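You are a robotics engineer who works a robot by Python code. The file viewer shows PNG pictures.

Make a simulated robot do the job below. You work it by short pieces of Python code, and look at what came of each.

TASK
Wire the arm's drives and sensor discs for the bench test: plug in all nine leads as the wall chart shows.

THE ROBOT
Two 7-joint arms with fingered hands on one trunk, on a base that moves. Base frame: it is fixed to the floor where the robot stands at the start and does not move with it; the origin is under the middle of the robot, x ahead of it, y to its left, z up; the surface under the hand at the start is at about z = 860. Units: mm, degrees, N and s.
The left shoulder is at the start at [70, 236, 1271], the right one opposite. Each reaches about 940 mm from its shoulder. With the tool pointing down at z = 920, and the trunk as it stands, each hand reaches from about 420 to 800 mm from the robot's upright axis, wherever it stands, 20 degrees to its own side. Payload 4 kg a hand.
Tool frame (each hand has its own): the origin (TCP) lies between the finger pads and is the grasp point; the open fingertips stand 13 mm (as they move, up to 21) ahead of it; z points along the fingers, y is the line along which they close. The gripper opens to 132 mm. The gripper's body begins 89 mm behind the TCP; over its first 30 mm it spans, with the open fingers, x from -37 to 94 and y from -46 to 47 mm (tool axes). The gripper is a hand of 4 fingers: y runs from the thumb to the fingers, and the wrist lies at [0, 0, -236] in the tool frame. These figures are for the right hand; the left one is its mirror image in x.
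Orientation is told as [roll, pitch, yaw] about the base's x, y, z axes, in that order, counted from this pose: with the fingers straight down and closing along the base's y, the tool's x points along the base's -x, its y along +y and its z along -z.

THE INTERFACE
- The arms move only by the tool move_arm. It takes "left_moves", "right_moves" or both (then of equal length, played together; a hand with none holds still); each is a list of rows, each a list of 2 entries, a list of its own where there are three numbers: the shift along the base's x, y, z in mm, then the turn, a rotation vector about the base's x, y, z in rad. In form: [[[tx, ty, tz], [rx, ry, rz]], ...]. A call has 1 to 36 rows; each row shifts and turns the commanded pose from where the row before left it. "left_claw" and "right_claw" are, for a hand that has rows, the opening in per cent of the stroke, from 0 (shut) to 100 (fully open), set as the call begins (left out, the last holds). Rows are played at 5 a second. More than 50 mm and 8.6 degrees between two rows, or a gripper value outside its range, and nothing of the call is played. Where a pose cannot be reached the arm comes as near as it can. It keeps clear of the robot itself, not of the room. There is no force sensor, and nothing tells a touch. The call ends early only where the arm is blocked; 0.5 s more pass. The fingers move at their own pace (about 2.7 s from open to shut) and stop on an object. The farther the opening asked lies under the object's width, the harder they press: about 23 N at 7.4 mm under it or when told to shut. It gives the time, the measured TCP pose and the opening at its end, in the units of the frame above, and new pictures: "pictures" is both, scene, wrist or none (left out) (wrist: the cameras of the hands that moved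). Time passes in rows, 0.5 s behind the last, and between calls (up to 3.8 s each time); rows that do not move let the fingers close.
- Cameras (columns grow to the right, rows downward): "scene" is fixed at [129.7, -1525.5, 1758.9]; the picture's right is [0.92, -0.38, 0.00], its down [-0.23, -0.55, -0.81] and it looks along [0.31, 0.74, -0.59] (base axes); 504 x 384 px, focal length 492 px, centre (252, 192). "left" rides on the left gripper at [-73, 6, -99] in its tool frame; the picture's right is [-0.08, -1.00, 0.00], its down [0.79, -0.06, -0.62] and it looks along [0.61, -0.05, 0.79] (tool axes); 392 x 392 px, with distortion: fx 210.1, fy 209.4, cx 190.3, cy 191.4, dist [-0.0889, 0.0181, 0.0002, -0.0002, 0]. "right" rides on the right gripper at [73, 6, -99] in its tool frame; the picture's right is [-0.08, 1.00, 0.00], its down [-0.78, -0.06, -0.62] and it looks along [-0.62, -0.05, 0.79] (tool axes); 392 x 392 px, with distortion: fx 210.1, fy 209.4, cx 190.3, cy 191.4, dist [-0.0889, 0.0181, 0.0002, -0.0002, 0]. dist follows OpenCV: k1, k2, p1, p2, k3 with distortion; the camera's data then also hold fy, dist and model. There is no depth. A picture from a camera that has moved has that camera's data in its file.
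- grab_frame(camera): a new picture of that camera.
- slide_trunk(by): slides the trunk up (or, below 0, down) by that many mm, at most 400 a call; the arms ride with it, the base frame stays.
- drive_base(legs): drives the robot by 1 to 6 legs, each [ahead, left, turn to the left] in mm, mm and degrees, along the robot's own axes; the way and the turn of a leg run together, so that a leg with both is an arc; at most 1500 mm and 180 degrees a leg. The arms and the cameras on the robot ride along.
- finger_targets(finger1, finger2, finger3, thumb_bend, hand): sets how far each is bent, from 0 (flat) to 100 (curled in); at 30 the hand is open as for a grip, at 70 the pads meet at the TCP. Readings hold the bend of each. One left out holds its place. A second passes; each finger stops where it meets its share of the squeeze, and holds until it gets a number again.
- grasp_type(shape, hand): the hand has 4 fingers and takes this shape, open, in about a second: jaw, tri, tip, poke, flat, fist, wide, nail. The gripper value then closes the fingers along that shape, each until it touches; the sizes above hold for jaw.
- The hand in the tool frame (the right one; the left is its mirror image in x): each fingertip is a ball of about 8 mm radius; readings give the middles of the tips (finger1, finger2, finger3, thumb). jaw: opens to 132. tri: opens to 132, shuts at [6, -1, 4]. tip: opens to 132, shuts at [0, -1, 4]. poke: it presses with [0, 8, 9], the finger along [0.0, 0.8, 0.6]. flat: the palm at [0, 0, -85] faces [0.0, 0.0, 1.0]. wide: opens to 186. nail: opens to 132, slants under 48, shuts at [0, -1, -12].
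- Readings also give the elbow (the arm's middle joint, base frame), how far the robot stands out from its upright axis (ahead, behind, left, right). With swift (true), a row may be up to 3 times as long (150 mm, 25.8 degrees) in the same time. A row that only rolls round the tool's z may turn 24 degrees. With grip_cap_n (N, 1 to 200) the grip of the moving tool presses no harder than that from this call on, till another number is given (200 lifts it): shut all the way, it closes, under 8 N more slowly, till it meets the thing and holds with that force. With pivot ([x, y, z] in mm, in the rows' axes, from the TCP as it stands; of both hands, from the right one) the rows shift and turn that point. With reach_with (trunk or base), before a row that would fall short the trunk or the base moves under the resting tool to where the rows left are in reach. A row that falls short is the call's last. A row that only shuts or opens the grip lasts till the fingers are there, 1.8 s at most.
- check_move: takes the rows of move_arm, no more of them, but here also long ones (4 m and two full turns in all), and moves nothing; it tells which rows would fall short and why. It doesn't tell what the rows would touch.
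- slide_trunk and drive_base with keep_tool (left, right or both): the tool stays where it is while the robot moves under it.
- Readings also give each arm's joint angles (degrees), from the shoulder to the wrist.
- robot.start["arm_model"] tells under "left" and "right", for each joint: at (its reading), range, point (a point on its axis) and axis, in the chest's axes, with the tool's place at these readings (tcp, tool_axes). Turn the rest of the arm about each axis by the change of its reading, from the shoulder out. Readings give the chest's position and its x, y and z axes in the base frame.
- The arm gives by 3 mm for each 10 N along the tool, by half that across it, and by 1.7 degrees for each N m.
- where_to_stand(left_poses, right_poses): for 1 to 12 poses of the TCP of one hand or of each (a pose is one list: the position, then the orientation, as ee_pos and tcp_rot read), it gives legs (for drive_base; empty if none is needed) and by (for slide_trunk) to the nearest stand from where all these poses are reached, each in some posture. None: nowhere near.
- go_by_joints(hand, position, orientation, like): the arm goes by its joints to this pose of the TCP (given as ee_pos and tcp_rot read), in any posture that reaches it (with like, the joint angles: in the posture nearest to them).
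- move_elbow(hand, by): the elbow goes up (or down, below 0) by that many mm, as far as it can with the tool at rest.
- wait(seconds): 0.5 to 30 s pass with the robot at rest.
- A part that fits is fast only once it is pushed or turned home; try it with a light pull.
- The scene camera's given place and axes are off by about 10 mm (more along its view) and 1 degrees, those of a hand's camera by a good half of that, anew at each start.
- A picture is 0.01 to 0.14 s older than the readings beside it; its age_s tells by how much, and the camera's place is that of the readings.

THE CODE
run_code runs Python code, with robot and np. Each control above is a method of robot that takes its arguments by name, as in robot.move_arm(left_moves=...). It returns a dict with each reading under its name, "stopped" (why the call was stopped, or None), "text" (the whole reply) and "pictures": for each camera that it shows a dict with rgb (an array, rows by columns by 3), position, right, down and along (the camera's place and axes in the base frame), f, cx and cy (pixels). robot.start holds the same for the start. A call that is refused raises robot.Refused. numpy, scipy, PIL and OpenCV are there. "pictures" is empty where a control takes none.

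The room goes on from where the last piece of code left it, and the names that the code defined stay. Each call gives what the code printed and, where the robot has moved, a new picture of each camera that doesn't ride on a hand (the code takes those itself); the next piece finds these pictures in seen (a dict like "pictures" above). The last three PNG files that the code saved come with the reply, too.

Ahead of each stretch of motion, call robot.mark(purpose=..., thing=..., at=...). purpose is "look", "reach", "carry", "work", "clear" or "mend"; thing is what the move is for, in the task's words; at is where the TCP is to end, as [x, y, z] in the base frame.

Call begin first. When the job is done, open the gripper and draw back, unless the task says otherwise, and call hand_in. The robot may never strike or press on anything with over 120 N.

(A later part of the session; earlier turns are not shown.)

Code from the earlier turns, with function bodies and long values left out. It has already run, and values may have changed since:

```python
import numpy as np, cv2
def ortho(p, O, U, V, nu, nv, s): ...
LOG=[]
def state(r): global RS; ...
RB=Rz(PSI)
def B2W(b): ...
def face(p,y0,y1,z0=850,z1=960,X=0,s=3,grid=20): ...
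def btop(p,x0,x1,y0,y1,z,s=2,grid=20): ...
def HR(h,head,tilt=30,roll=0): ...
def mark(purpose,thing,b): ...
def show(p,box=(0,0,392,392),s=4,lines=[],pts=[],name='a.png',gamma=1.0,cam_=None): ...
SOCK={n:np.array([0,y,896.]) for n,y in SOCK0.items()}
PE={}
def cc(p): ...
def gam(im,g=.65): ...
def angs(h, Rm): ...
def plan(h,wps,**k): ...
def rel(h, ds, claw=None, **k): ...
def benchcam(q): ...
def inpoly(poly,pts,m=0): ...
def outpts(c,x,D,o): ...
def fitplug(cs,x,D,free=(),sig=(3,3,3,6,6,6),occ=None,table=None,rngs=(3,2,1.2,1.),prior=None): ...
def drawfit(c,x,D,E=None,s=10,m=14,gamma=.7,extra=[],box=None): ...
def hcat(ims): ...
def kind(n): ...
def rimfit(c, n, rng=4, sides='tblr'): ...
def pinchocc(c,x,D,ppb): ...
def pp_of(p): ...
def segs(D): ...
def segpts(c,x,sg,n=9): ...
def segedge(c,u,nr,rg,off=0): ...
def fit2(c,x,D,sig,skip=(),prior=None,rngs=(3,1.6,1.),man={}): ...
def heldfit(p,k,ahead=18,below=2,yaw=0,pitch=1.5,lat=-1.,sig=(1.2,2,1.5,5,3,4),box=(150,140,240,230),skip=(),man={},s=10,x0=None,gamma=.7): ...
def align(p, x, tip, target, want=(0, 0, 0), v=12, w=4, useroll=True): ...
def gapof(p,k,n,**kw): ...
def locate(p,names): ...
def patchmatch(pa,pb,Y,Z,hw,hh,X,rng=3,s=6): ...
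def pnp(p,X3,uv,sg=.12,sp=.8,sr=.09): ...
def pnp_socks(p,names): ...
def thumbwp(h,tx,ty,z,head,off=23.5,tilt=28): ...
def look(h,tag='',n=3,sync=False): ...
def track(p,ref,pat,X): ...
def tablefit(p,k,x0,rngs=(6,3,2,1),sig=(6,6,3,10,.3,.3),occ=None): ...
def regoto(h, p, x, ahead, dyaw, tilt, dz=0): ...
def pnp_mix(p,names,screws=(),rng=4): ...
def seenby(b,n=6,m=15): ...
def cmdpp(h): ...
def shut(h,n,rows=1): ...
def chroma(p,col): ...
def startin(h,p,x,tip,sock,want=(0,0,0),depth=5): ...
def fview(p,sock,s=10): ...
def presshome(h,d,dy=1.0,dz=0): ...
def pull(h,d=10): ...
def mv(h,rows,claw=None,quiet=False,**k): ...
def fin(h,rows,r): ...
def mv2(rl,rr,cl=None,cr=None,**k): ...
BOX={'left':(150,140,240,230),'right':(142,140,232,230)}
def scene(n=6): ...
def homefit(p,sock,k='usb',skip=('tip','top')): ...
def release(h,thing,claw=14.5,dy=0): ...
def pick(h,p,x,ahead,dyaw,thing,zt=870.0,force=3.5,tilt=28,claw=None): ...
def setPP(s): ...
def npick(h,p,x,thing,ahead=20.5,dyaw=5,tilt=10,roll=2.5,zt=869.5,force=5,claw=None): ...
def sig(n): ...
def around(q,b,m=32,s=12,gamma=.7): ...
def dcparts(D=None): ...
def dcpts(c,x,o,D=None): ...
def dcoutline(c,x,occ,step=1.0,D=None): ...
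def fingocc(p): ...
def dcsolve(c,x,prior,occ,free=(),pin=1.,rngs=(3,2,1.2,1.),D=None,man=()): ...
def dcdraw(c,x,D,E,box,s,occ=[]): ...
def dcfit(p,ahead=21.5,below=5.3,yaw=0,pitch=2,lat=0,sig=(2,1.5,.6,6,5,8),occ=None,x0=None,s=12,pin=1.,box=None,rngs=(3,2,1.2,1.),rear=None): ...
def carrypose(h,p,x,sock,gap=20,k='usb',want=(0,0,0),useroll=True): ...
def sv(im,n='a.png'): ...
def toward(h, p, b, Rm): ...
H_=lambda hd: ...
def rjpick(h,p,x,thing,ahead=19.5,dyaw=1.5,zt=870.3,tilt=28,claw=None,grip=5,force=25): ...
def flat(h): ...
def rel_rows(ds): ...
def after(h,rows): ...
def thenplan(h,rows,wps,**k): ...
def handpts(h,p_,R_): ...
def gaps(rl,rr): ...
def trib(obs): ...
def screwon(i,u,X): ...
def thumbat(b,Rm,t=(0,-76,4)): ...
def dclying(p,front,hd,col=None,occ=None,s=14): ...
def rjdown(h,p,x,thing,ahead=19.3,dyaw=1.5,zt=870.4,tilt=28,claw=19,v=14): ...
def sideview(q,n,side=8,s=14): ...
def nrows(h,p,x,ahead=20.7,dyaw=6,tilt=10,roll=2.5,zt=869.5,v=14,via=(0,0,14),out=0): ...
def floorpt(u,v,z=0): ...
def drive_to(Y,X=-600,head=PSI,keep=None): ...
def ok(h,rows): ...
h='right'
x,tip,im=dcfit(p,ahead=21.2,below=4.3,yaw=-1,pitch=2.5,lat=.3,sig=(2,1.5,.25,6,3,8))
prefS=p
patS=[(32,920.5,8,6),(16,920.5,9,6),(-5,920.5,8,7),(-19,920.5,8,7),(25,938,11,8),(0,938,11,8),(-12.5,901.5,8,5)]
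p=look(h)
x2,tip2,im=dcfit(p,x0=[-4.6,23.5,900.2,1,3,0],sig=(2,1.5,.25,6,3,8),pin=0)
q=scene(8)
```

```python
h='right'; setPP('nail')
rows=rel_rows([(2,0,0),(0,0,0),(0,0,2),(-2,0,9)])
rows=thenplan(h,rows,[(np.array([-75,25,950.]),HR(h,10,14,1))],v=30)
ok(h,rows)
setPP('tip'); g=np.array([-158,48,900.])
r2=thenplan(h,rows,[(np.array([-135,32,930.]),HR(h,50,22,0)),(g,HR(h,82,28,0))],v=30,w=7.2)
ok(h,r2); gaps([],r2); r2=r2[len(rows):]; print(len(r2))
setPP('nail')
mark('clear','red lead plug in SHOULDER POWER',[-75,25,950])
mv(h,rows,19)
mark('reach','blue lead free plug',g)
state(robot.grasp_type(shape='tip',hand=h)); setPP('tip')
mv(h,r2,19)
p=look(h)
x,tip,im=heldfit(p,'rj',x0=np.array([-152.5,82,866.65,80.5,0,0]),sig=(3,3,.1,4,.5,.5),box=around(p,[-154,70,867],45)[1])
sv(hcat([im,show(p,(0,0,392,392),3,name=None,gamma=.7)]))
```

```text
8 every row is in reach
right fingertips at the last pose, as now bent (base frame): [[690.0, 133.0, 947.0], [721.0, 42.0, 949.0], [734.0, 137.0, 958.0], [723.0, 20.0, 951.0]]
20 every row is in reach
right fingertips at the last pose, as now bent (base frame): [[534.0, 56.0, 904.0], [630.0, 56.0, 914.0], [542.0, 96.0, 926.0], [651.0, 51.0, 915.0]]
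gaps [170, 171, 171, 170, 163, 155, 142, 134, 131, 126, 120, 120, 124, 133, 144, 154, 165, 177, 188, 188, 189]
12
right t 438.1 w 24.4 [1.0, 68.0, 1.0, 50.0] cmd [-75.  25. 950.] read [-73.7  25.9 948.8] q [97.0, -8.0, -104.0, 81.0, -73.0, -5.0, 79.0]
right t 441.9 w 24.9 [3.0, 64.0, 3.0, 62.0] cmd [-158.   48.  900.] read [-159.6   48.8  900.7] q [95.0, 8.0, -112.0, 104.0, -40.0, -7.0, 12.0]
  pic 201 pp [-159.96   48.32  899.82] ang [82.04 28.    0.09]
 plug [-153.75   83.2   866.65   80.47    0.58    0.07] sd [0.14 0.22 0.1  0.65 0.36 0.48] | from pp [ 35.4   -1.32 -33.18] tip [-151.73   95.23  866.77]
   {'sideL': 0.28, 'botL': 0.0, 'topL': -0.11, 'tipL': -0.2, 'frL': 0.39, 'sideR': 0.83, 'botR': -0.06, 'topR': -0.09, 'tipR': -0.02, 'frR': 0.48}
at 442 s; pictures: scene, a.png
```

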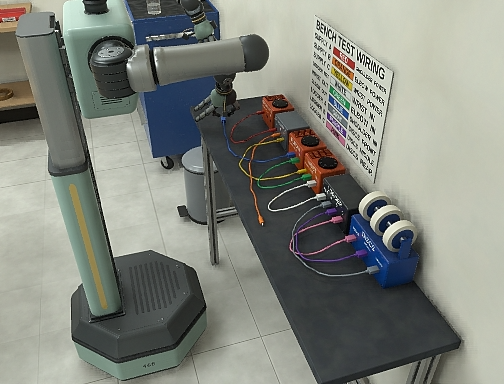

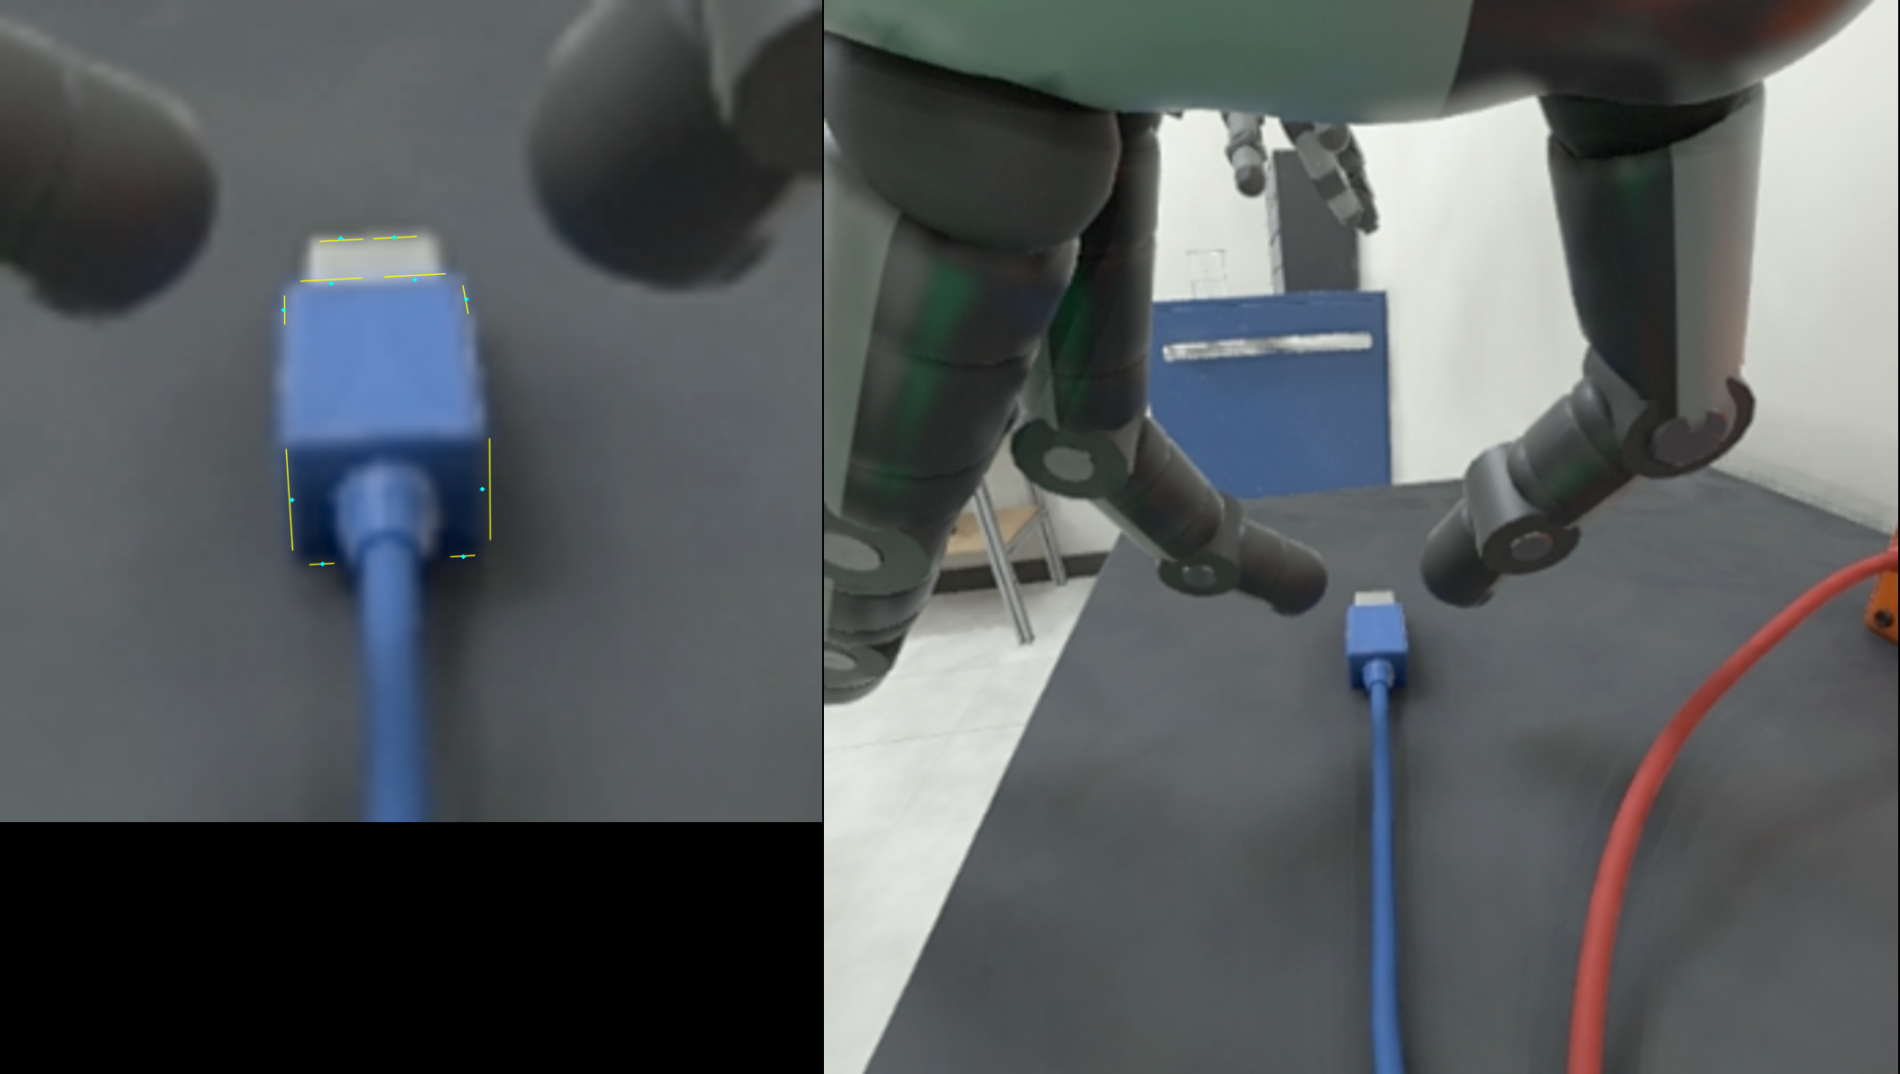

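```python
xb=x.copy()
rows,g=rjdown(h,p,xb,'blue lead free plug',ahead=19.0,zt=870.3); ok(h,rows)
mv(h,rows)
p=look(h)
x,tip,im=heldfit(p,'rj',x0=xb,sig=(3,3,.1,4,.5,.5),box=BOX[h])
sv(hcat([im,show(p,(0,0,392,392),3,name=None,gamma=.7)]))
```

```text
regrip shift [ 4.1 16.   0. ]
5 every row is in reach
right fingertips at the last pose, as now bent (base frame): [[542.0, 73.0, 872.0], [628.0, 81.0, 870.0], [551.0, 113.0, 893.0], [666.0, 72.0, 872.0]]
right t 443.2 w 24.2 [2.0, 63.0, 2.0, 62.0] cmd [-153.9   64.   870.5] read [-153.8   62.9  872.1] q [91.0, 5.0, -114.0, 99.0, -39.0, -8.0, 9.0]
  pic 202 pp [-154.36   63.27  871.25] ang [81.77 28.08 -0.01]
 plug [-153.54   82.38  866.63   79.97    0.78    0.33] sd [0.12 0.27 0.1  0.35 0.32 0.52] | from pp [19.03  1.93 -4.62] tip [-151.42   94.4   866.79]
   {'sideL': 0.07, 'botL': 0.82, 'topL': 0.03, 'tipL': -0.1, 'frL': 0.59, 'sideR': 0.03, 'botR': -0.21, 'topR': 0.07, 'tipR': 0.01, 'frR': 0.21}
at 443 s; pictures: scene, a.png
```

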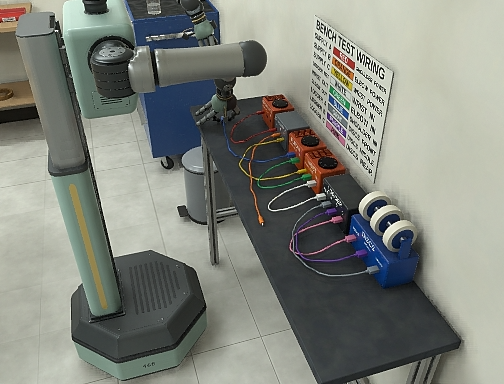

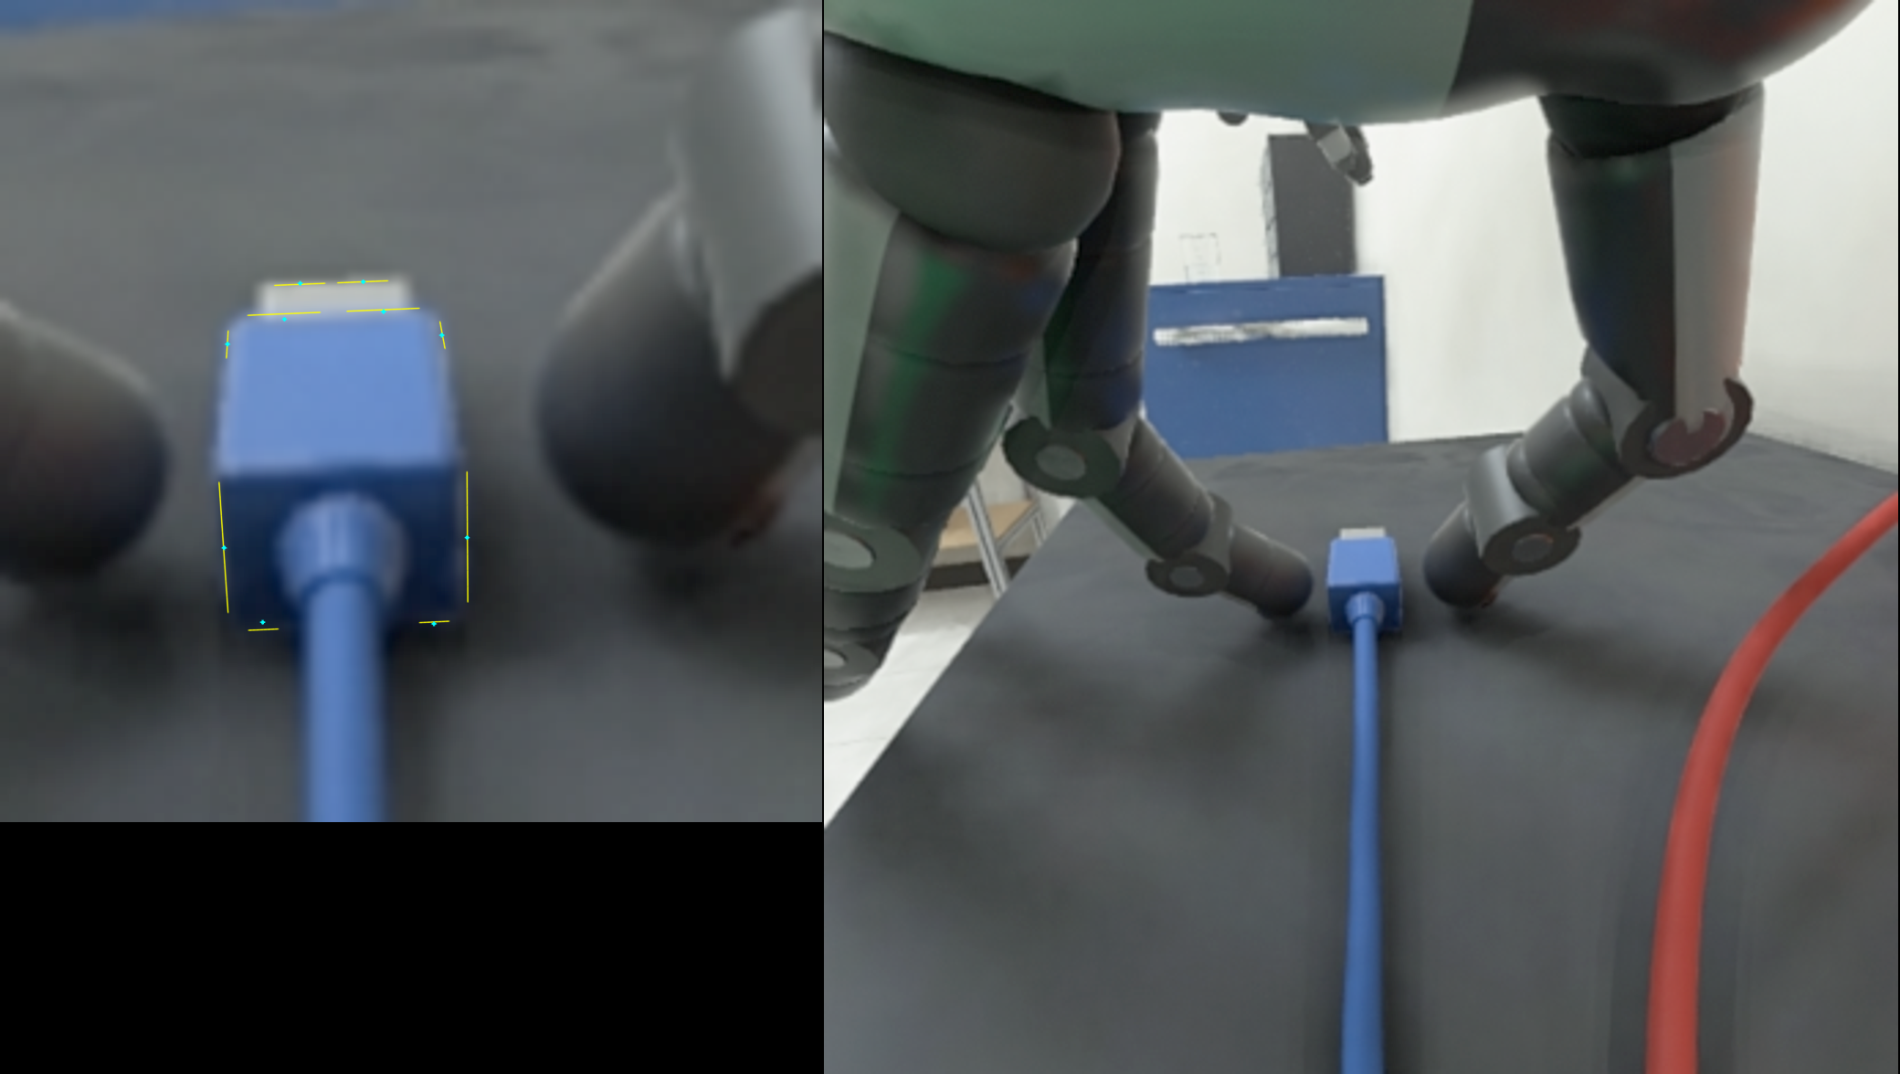

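```python
rel(h,[(-.9,.1,-1.0),(0,0,0),(0,0,0),(0,0,0)],5,grip_cap_n=25)
print(RS['right_bend'],RS['right_grip_width'])
assert 11<RS['right_grip_width']<18
mark('carry','blue lead plug to SHOULDER IN',SOCK['SH_IN']+[-55,0,5])
rel(h,[(0,0,4),(0,0,5)],0,grip_cap_n=27); flat(h)
p=look(h)
x,tip,im=heldfit(p,'rj',ahead=19.7,below=4.4,yaw=-1.5,lat=.5,box=BOX[h])
sv(hcat([im,show(p,(0,0,392,392),3,name=None,gamma=.7)]))
```

```text
right t 444.5 w 13.1 [7.0, 69.0, 9.0, 65.0] cmd [-154.8   64.1  869.5] read [-155.2   65.1  869.7] q [91.0, 4.0, -114.0, 99.0, -39.0, -8.0, 9.0]
[7.0, 69.0, 9.0, 65.0] 13.1
right t 446.1 w 12.6 [20.0, 68.0, 22.0, 65.0] cmd [-154.8   64.1  878.5] read [-156.8   65.6  877.8] q [92.0, 5.0, -113.0, 100.0, -40.0, -8.0, 10.0]
[0.0, 68.0, 3.0, 65.0]
  pic 203 pp [-155.44   64.4   878.04] ang [81.86 28.    0.03]
 plug [-151.36   83.11  873.18   77.8     1.11   -0.19] sd [0.21 0.75 0.36 0.55 0.42 1.06] | from pp [19.1  -1.39 -4.86] tip [-148.78   95.03  873.41]
   {'sideL': -0.26, 'botL': 0.1, 'topL': -0.02, 'tipL': 0.01, 'frL': 0.63, 'sideR': -0.19, 'botR': -0.01, 'topR': -0.03, 'tipR': -0.09, 'frR': 0.13}
at 447 s; pictures: scene, a.png
```

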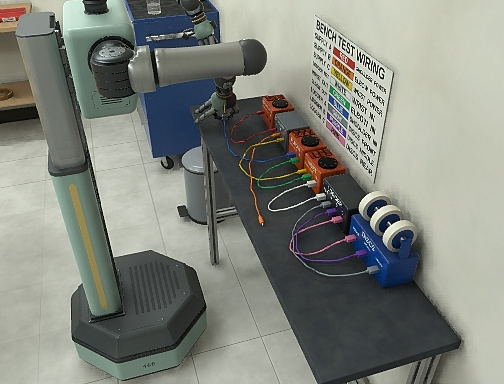

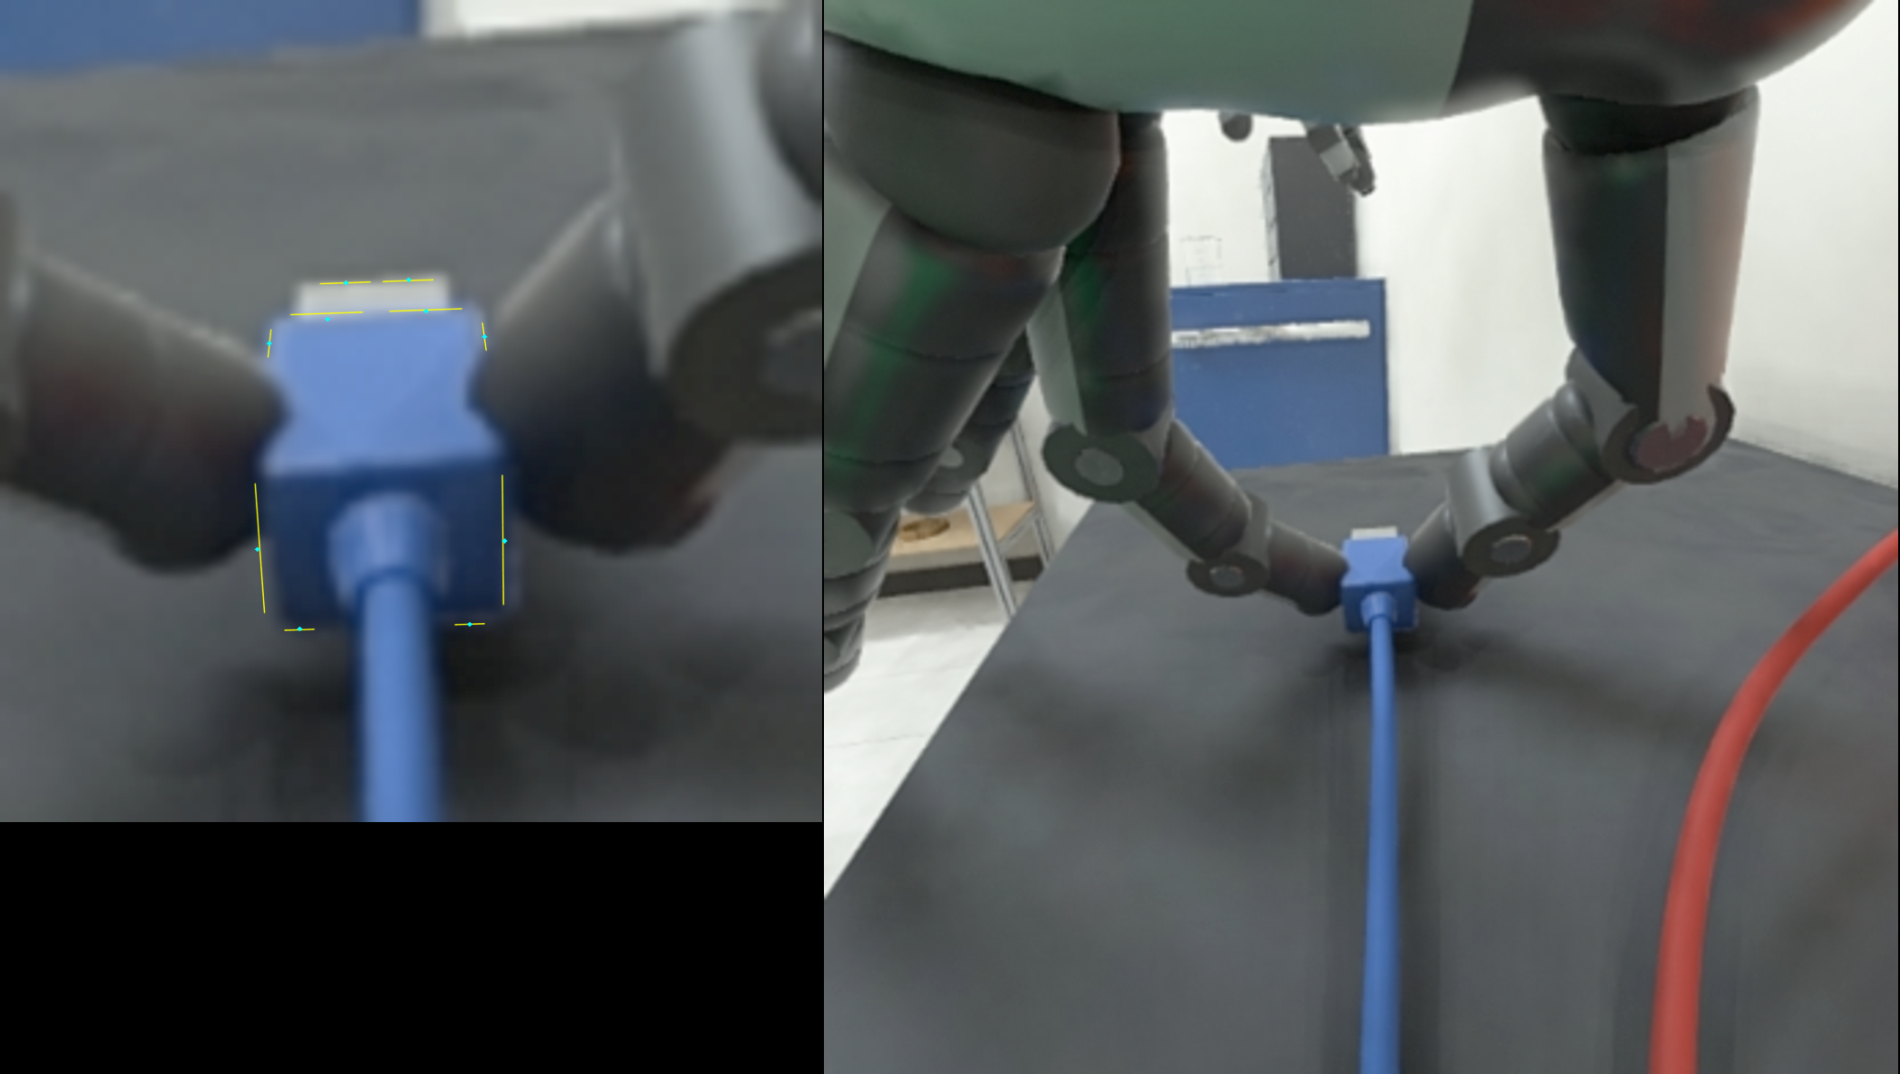

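```python
x[3]+=1.0
b,R2=carrypose(h,p,x,'SH_IN',18,'rj',want=(0,0.5,0)); print(b.round(1),angs(h,R2).round(1))
b,R2=toward(h,p,b,R2)
wps=[(np.array([-156,35,912.]),HR(h,68,28,0)),(np.array([-130,-25,928.]),HR(h,34,28,0)),(b+[-26,2,12],HR(h,9,28,0)),(b,R2)]
rows=plan(h,wps,v=26); ok(h,rows)
mark('carry','blue lead plug to SHOULDER IN',b)
mv(h,rows)
p=look(h)
pnp_mix(p,['SH_IN','SH_OUT'])
x,tip,im=heldfit(p,'rj',ahead=19.5,below=4.8,yaw=-2.5,lat=-1,box=BOX[h])
sv(hcat([im,show(p,(0,0,392,392),3,name=None,gamma=.7)])); sv(face(cc(p),-90,10,855,955,X=-4.0,s=10,grid=5),'b.png')
```

```text
[-53.3 -48.2 905.2] [ 3.1 27.4  0.3]
12 every row is in reach
right fingertips at the last pose, as now bent (base frame): [[713.0, 62.0, 910.0], [739.0, -31.0, 905.0], [755.0, 57.0, 929.0], [738.0, -59.0, 907.0]]
right t 449.9 w 109.1 [0.0, 68.0, 3.0, 65.0] cmd [-52.7 -48.5 905.6] read [-52.3 -46.2 905.4] q [94.0, 1.0, -108.0, 96.0, -72.0, -26.0, 92.0]
  pic 204 pp [-52.61 -47.1  904.68] ang [ 3.42 27.37 -0.05]
  pnp {'SH_IN': [0.01, 0.04]} sd [0.78 0.19 0.35] pp [-52.31 -47.   905.54]
 plug [-34.75 -47.13 901.37   1.09   0.28  -0.73] sd [0.78 0.17 0.38 0.47 0.43 1.06] | from pp [17.52 -1.18 -4.17] tip [-22.56 -46.9  901.43]
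   {'sideL': -0.11, 'botL': 0.12, 'topL': -0.17, 'tipL': 0.05, 'frL': 0.75, 'sideR': -0.12, 'botR': -0.02, 'topR': -0.15, 'tipR': -0.18, 'frR': 0.51}
at 450 s; pictures: scene, a.png, b.png
```

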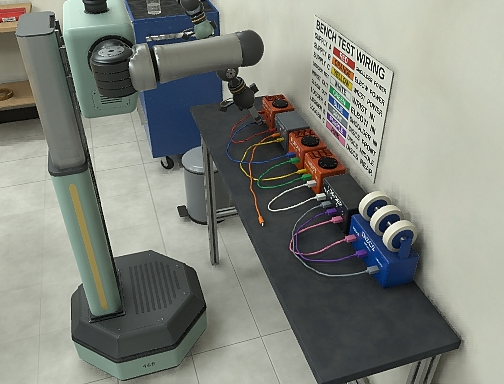

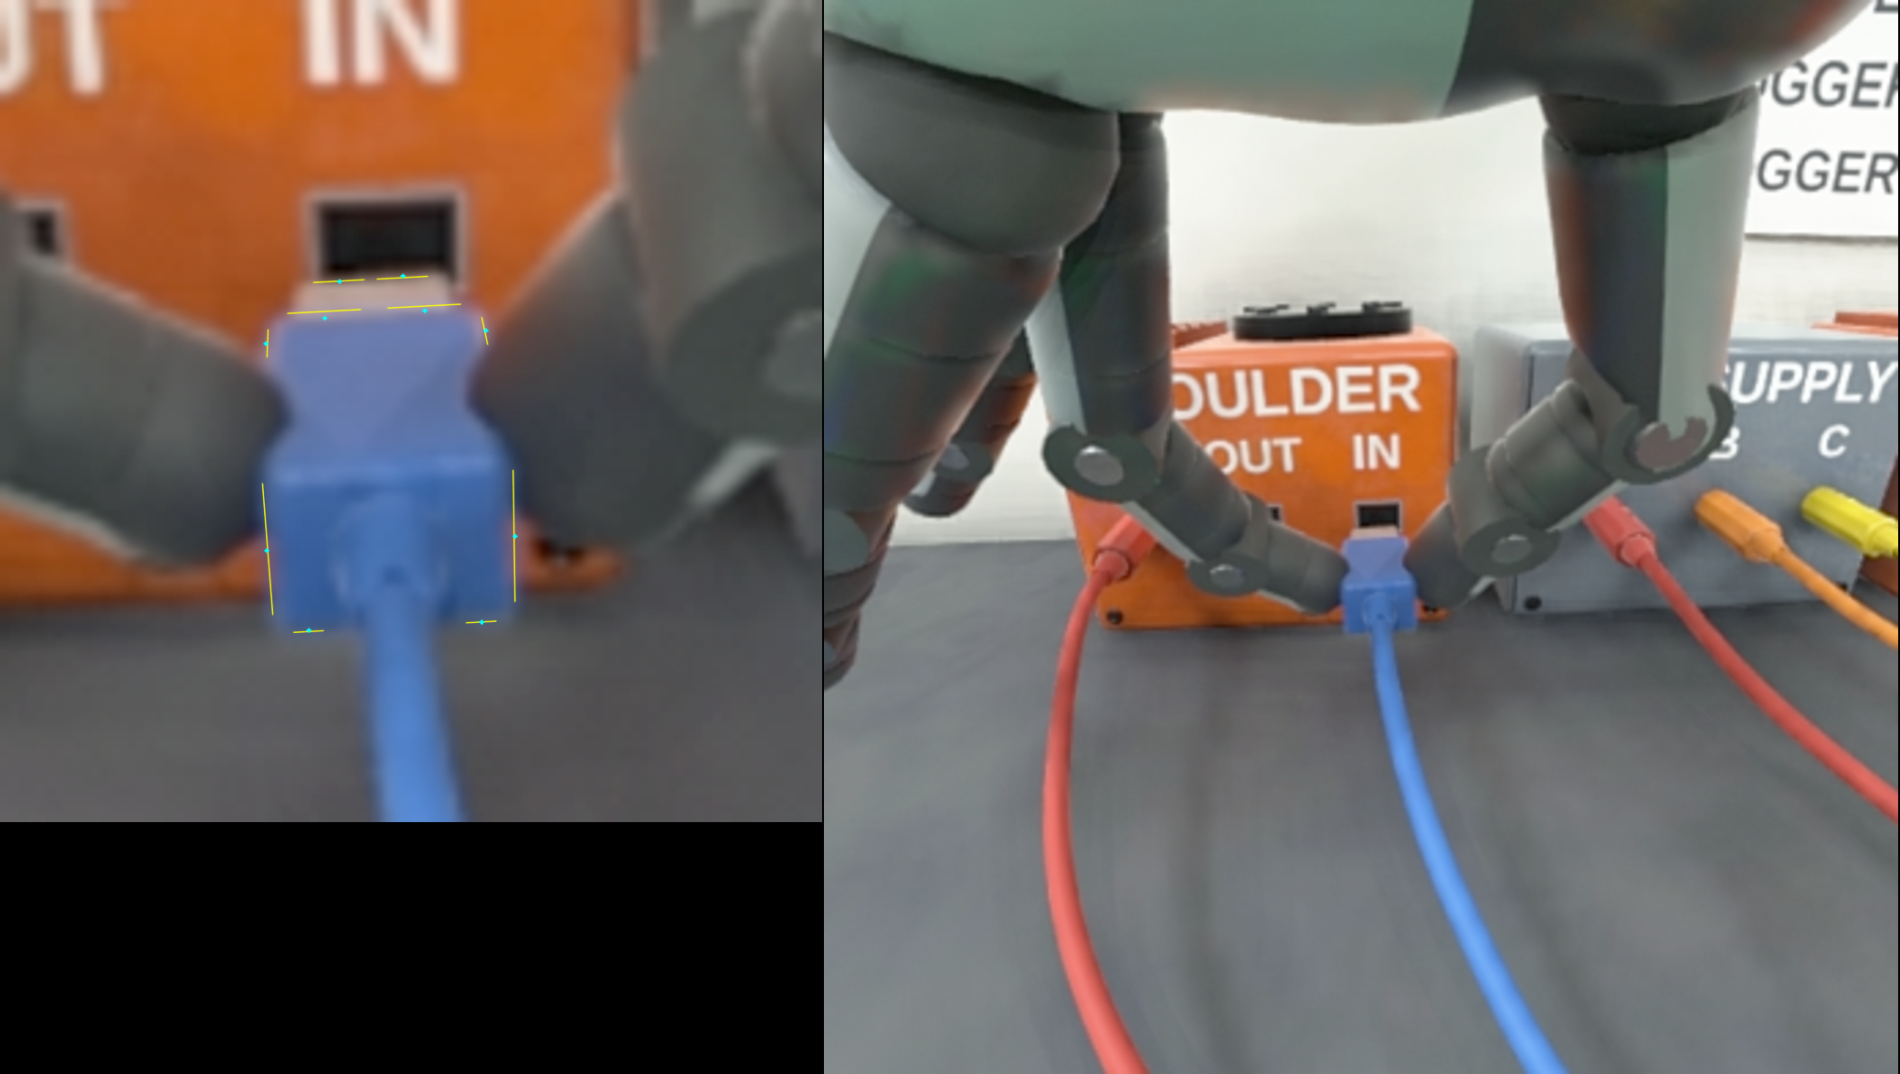

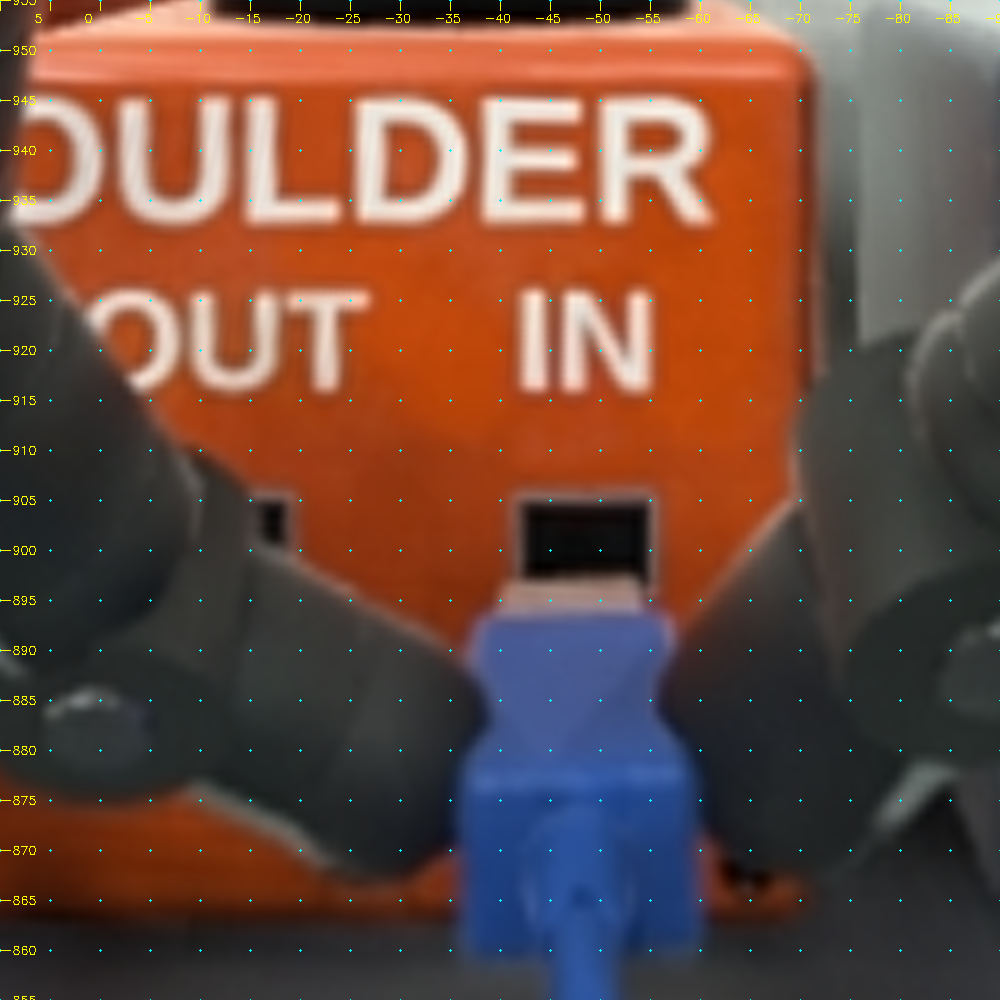

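```python
PE0=PE[p['i']].copy()
patI=[(-19,920.5,8,7),(-6,938,9,8),(-17,938,7,8)]
track(p,prefS,patI,-4.1)
print(rimfit(benchcam(cc(p)),'SH_IN',3))
x,tip,im=heldfit(p,'rj',ahead=18.8,below=4.6,yaw=-2.5,lat=-1,box=BOX[h],sig=(.5,2,.6,5,3,4))
sv(hcat([im,fview(p,'SH_IN',12)]))
```

```text
tracked 3 rms 0.05 pp [-51.89 -47.11 904.84]
(array([-0.11816421, -0.61710612]), array([13.68138886, 10.56578776]), 0.6307909488677979)
 plug [-33.62 -47.3  900.3    0.96   0.55  -1.05] sd [0.53 0.21 0.26 0.58 0.37 1.1 ] | from pp [18.23 -1.28 -4.54] tip [-21.42 -47.09 900.42]
   {'sideL': -0.19, 'botL': 0.12, 'topL': -0.26, 'tipL': 0.08, 'frL': 0.68, 'sideR': -0.22, 'botR': -0.04, 'topR': -0.24, 'tipR': -0.2, 'frR': 0.41}
at 450 s; pictures: a.png
```

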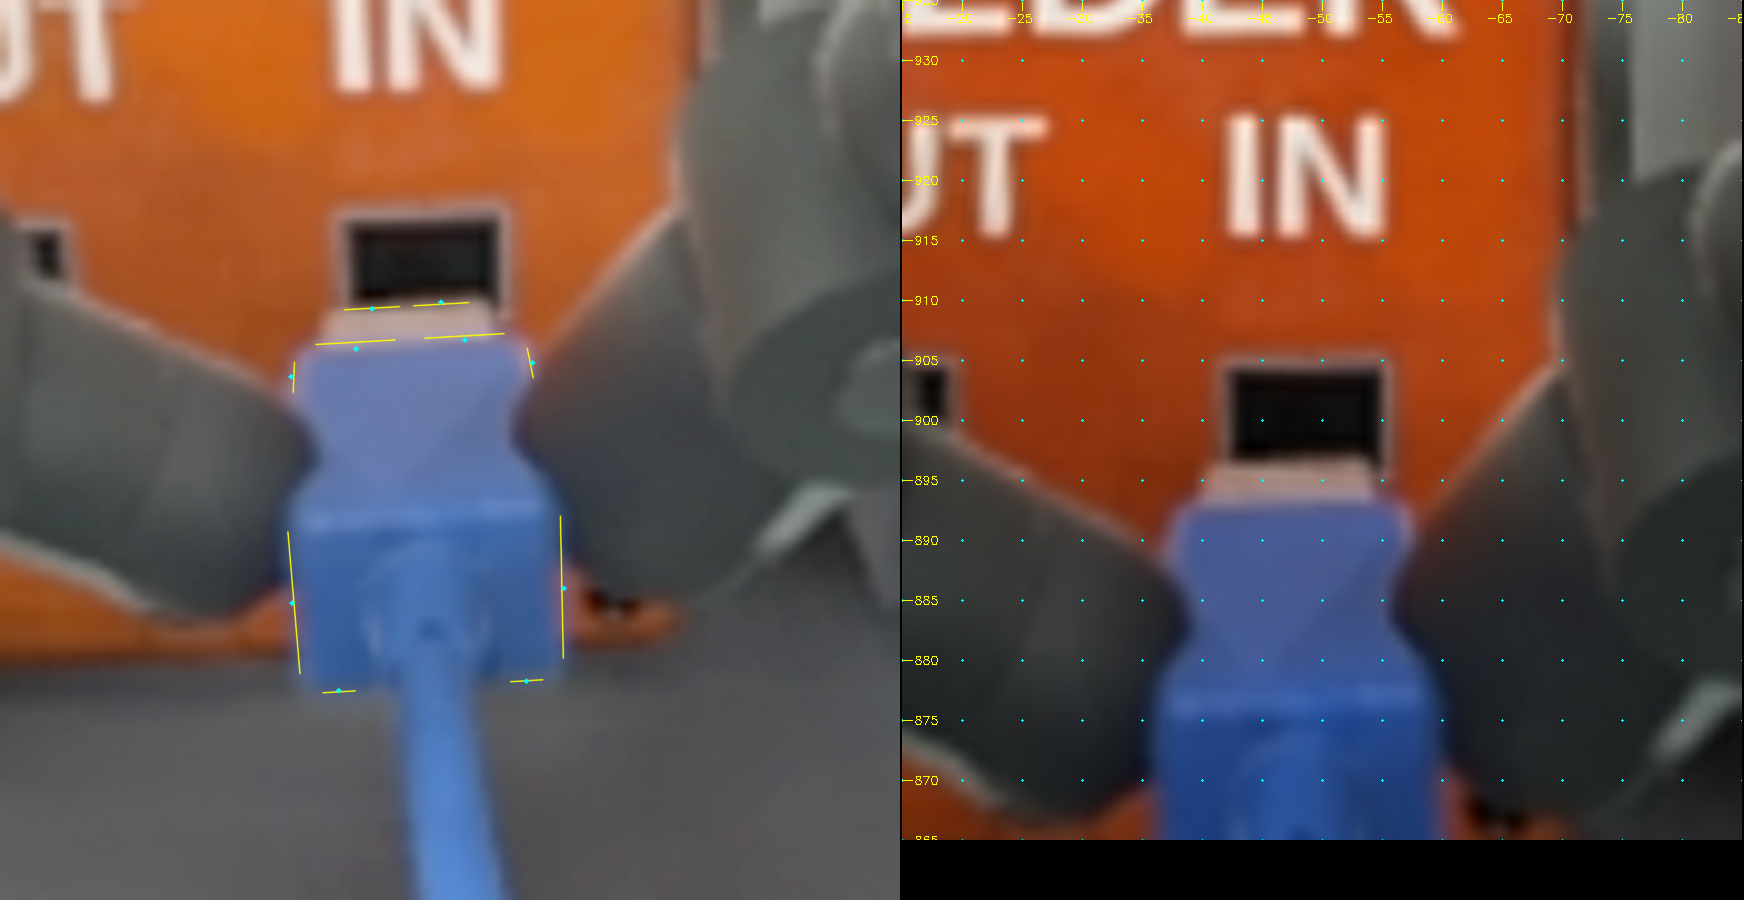

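```python
prefI=p; xin=x.copy()
patI=[(-48.5,920.5,9,7),(-19,920.5,8,7),(-12,938,11,8),(-32,938,9,8),(-51,938,11,8)]
mark('work','blue lead plug into SHOULDER IN',SOCK['SH_IN']+[-19,0,5])
tip2=tip+[0,.1,0]
startin(h,p,x,tip2,'SH_IN',want=(0,.5,0),depth=5)
p=look(h); track(p,prefI,patI,-4.0)
x2,tip2,im=heldfit(p,'rj',ahead=18.3,below=4.5,yaw=-2.5,lat=-1.2,box=BOX[h],sig=(.5,2,.6,5,3,4),skip=('tip',))
sv(hcat([im,fview(p,'SH_IN',12)]))
```

```text
tip shift [13.42 -1.51 -0.22] turn [ 1.05  0.06 -0.95]
right t 451.7 w 108.9 [0.0, 68.0, 3.0, 65.0] cmd [-30.3 -49.5 905.4] read [-31.4 -47.5 904.4] q [94.0, 2.0, -108.0, 93.0, -70.0, -25.0, 88.0]
  pic 205 pp [-31.46 -47.63 904.66] ang [ 2.19 27.18  1.07]
  tracked 5 rms 0.05 pp [-31.38 -48.44 906.05]
 plug [-13.46 -48.82 901.5   -0.25  -0.12  -0.29] sd [0.5  0.15 0.26 0.5  0.73 0.97] | from pp [17.89 -1.07 -4.55] tip [ -1.26 -48.88 901.47]
   {'sideL': -0.24, 'botL': 0.03, 'topL': -0.0, 'frL': 0.17, 'sideR': -0.26, 'botR': -0.02, 'topR': 0.0, 'frR': -0.11}
at 452 s; pictures: scene, a.png
```

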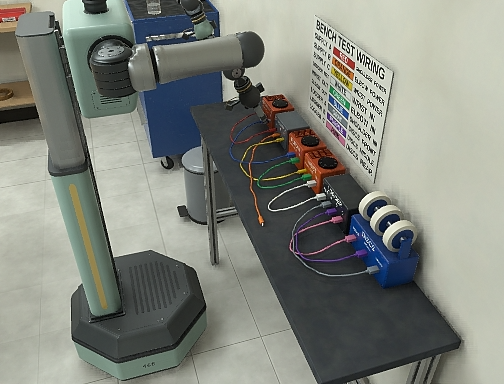

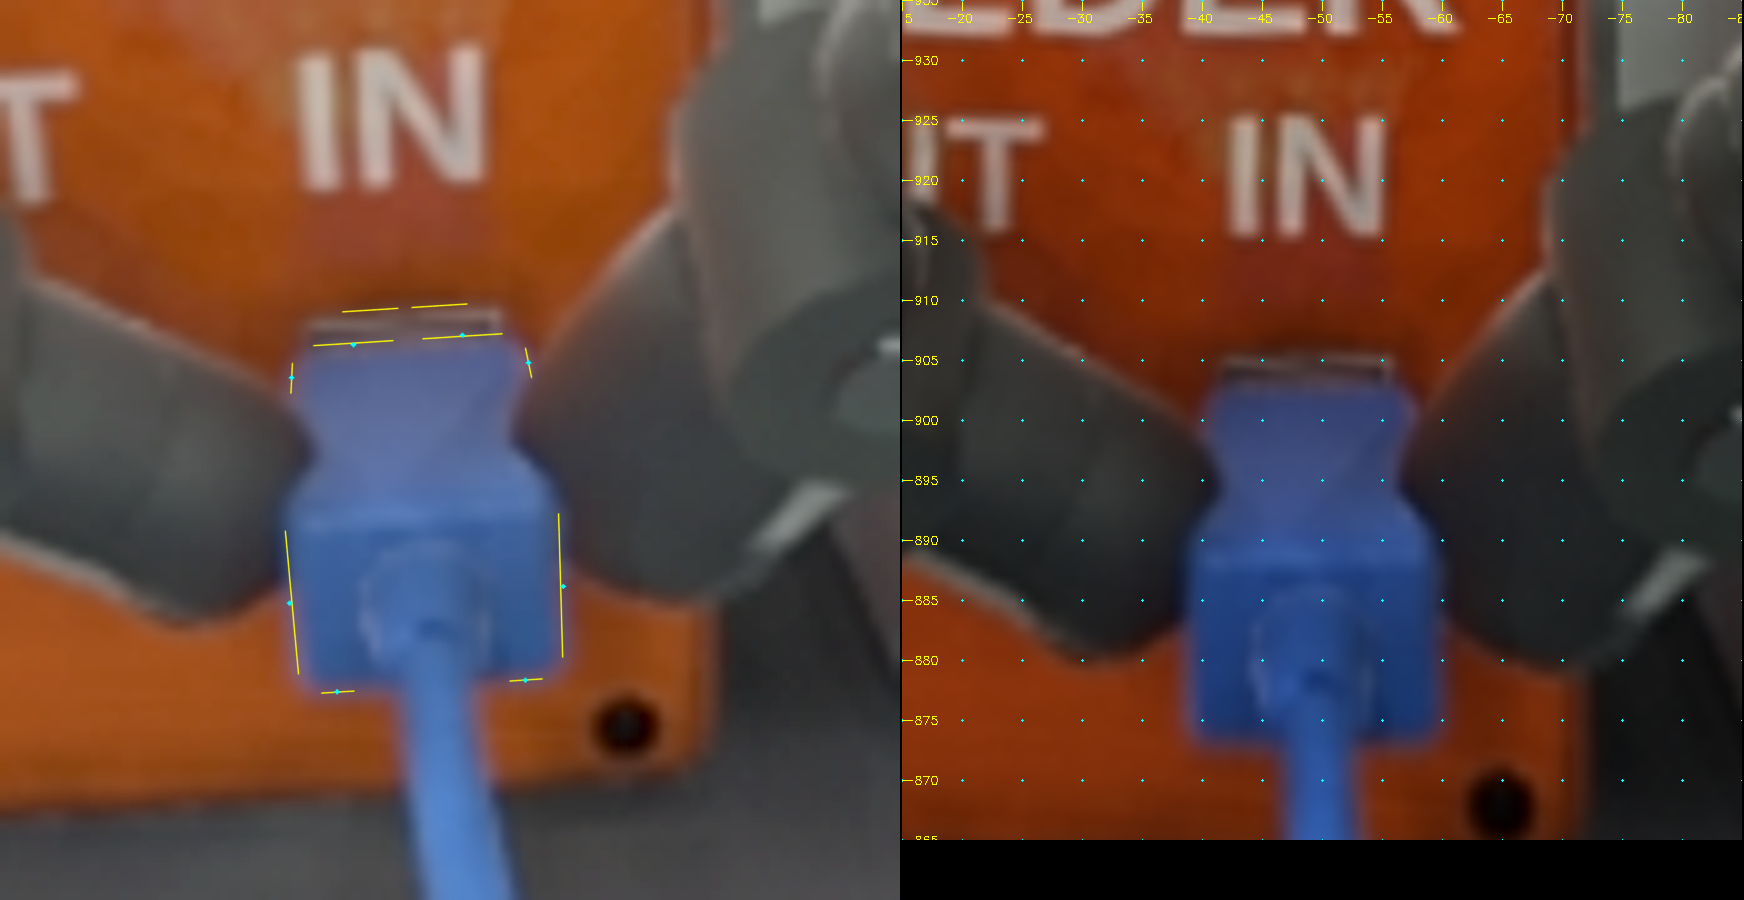

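```python
presshome(h,13.3,dy=.7)
p=look(h); track(p,prefI,patI,-4.0)
x2,tip2,im=homefit(p,'SH_IN','rj')
sv(hcat([im,fview(p,'SH_IN',12)]))
```

```text
right t 453.5 w 108.7 [0.0, 68.0, 3.0, 65.0] cmd [-17.  -50.2 905.4] read [-21.  -48.  905.8] q [93.0, 2.0, -108.0, 90.0, -69.0, -24.0, 86.0]
  pic 206 pp [-21.65 -47.93 904.43] ang [ 2.37 26.98  1.05]
  tracked 4 rms 0.06 pp [-21.83 -48.46 905.55]
 plug [ -5.68 -48.51 900.22  -0.07  -3.33  -0.03] sd [0.97 0.81 0.15 1.9  1.66 1.37] | from pp [16.13 -0.71 -5.33] tip [  6.5  -48.53 899.51]
   {'sideL': -0.12, 'botL': 0.01, 'sideR': -0.12, 'botR': 0.01}
at 454 s; pictures: scene, a.png
```

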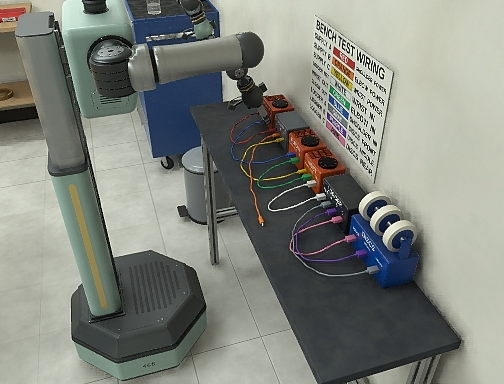

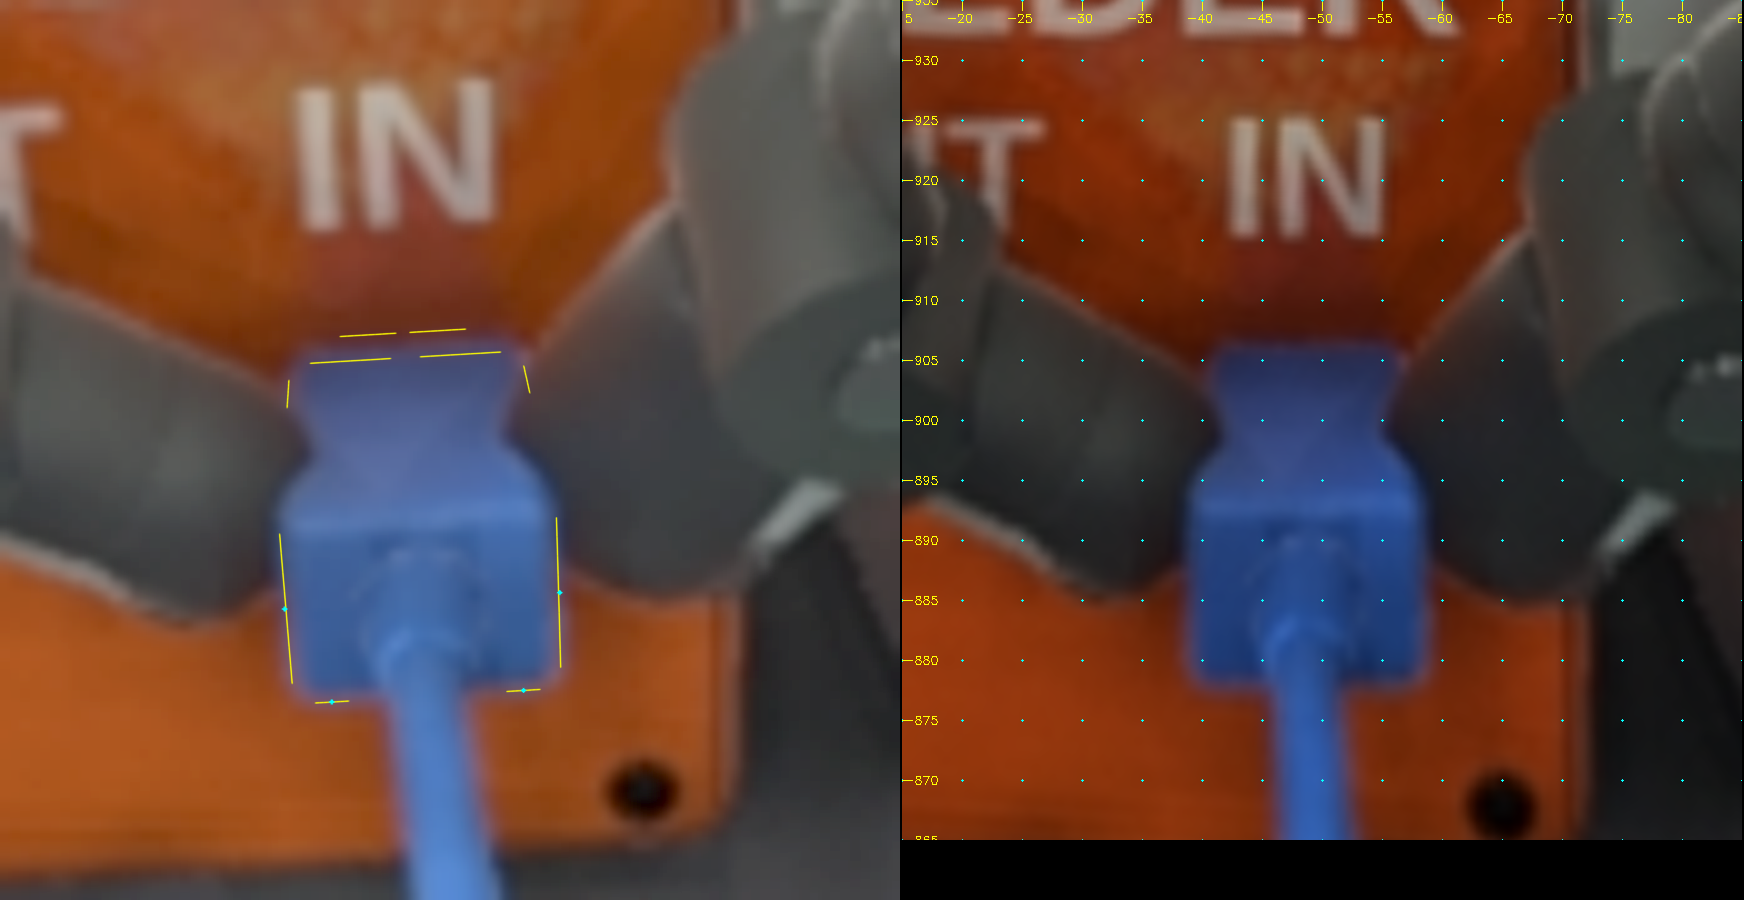

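```python
def topedge(p,sock,ch=2):
    X,Y,Z=SOCK[sock]; im=ortho(cc(p),B2W([X,Y+5,912]),-RB[:,1],[0,0,-1],10,12,10).astype(float)
    pr=(im[...,ch]-im[...,0]).mean(1); d=np.gradient(cv2.GaussianBlur(pr[:,None],(1,0),0,sigmaY=3)[:,0]); k=d.argmax(); return 912-k/10
print(topedge(p,'SH_IN'))
x2,tip2,im=heldfit(p,'rj',x0=np.r_[SOCK['SH_IN'],0,1,0],sig=(2,1.2,.15,3,3,3),skip=('tip','top'),box=BOX[h],man={'frL':(350,347),'frR':(460,341)})
x2,tip2,im=heldfit(p,'rj',x0=np.r_[SOCK['SH_IN']+[.8,0,0],0,-1,0],sig=(2,1.2,.15,3,3,3),skip=('tip','top'),box=BOX[h])
sv(hcat([im,face(cc(p),-70,-30,890,930,X=-4,s=22,grid=2)]))
```

```text
906.4
 plug [ -3.63 -48.49 900.32   0.03   0.47  -0.2 ] sd [0.65 0.8  0.17 1.89 1.02 1.39] | from pp [18.19 -0.78 -5.23] tip [  8.57 -48.49 900.42]
   {'sideL': -0.4, 'botL': -0.02, 'frL': -0.29, 'sideR': -0.4, 'botR': -0.0, 'frR': -0.21}
 plug [ -5.98 -48.47 900.22  -0.01  -3.85  -0.27] sd [0.97 0.81 0.15 1.9  1.64 1.37] | from pp [15.84 -0.66 -5.34] tip [  6.19 -48.48 899.4 ]
   {'sideL': -0.12, 'botL': 0.0, 'sideR': -0.12, 'botR': 0.01}
at 454 s; pictures: a.png
```

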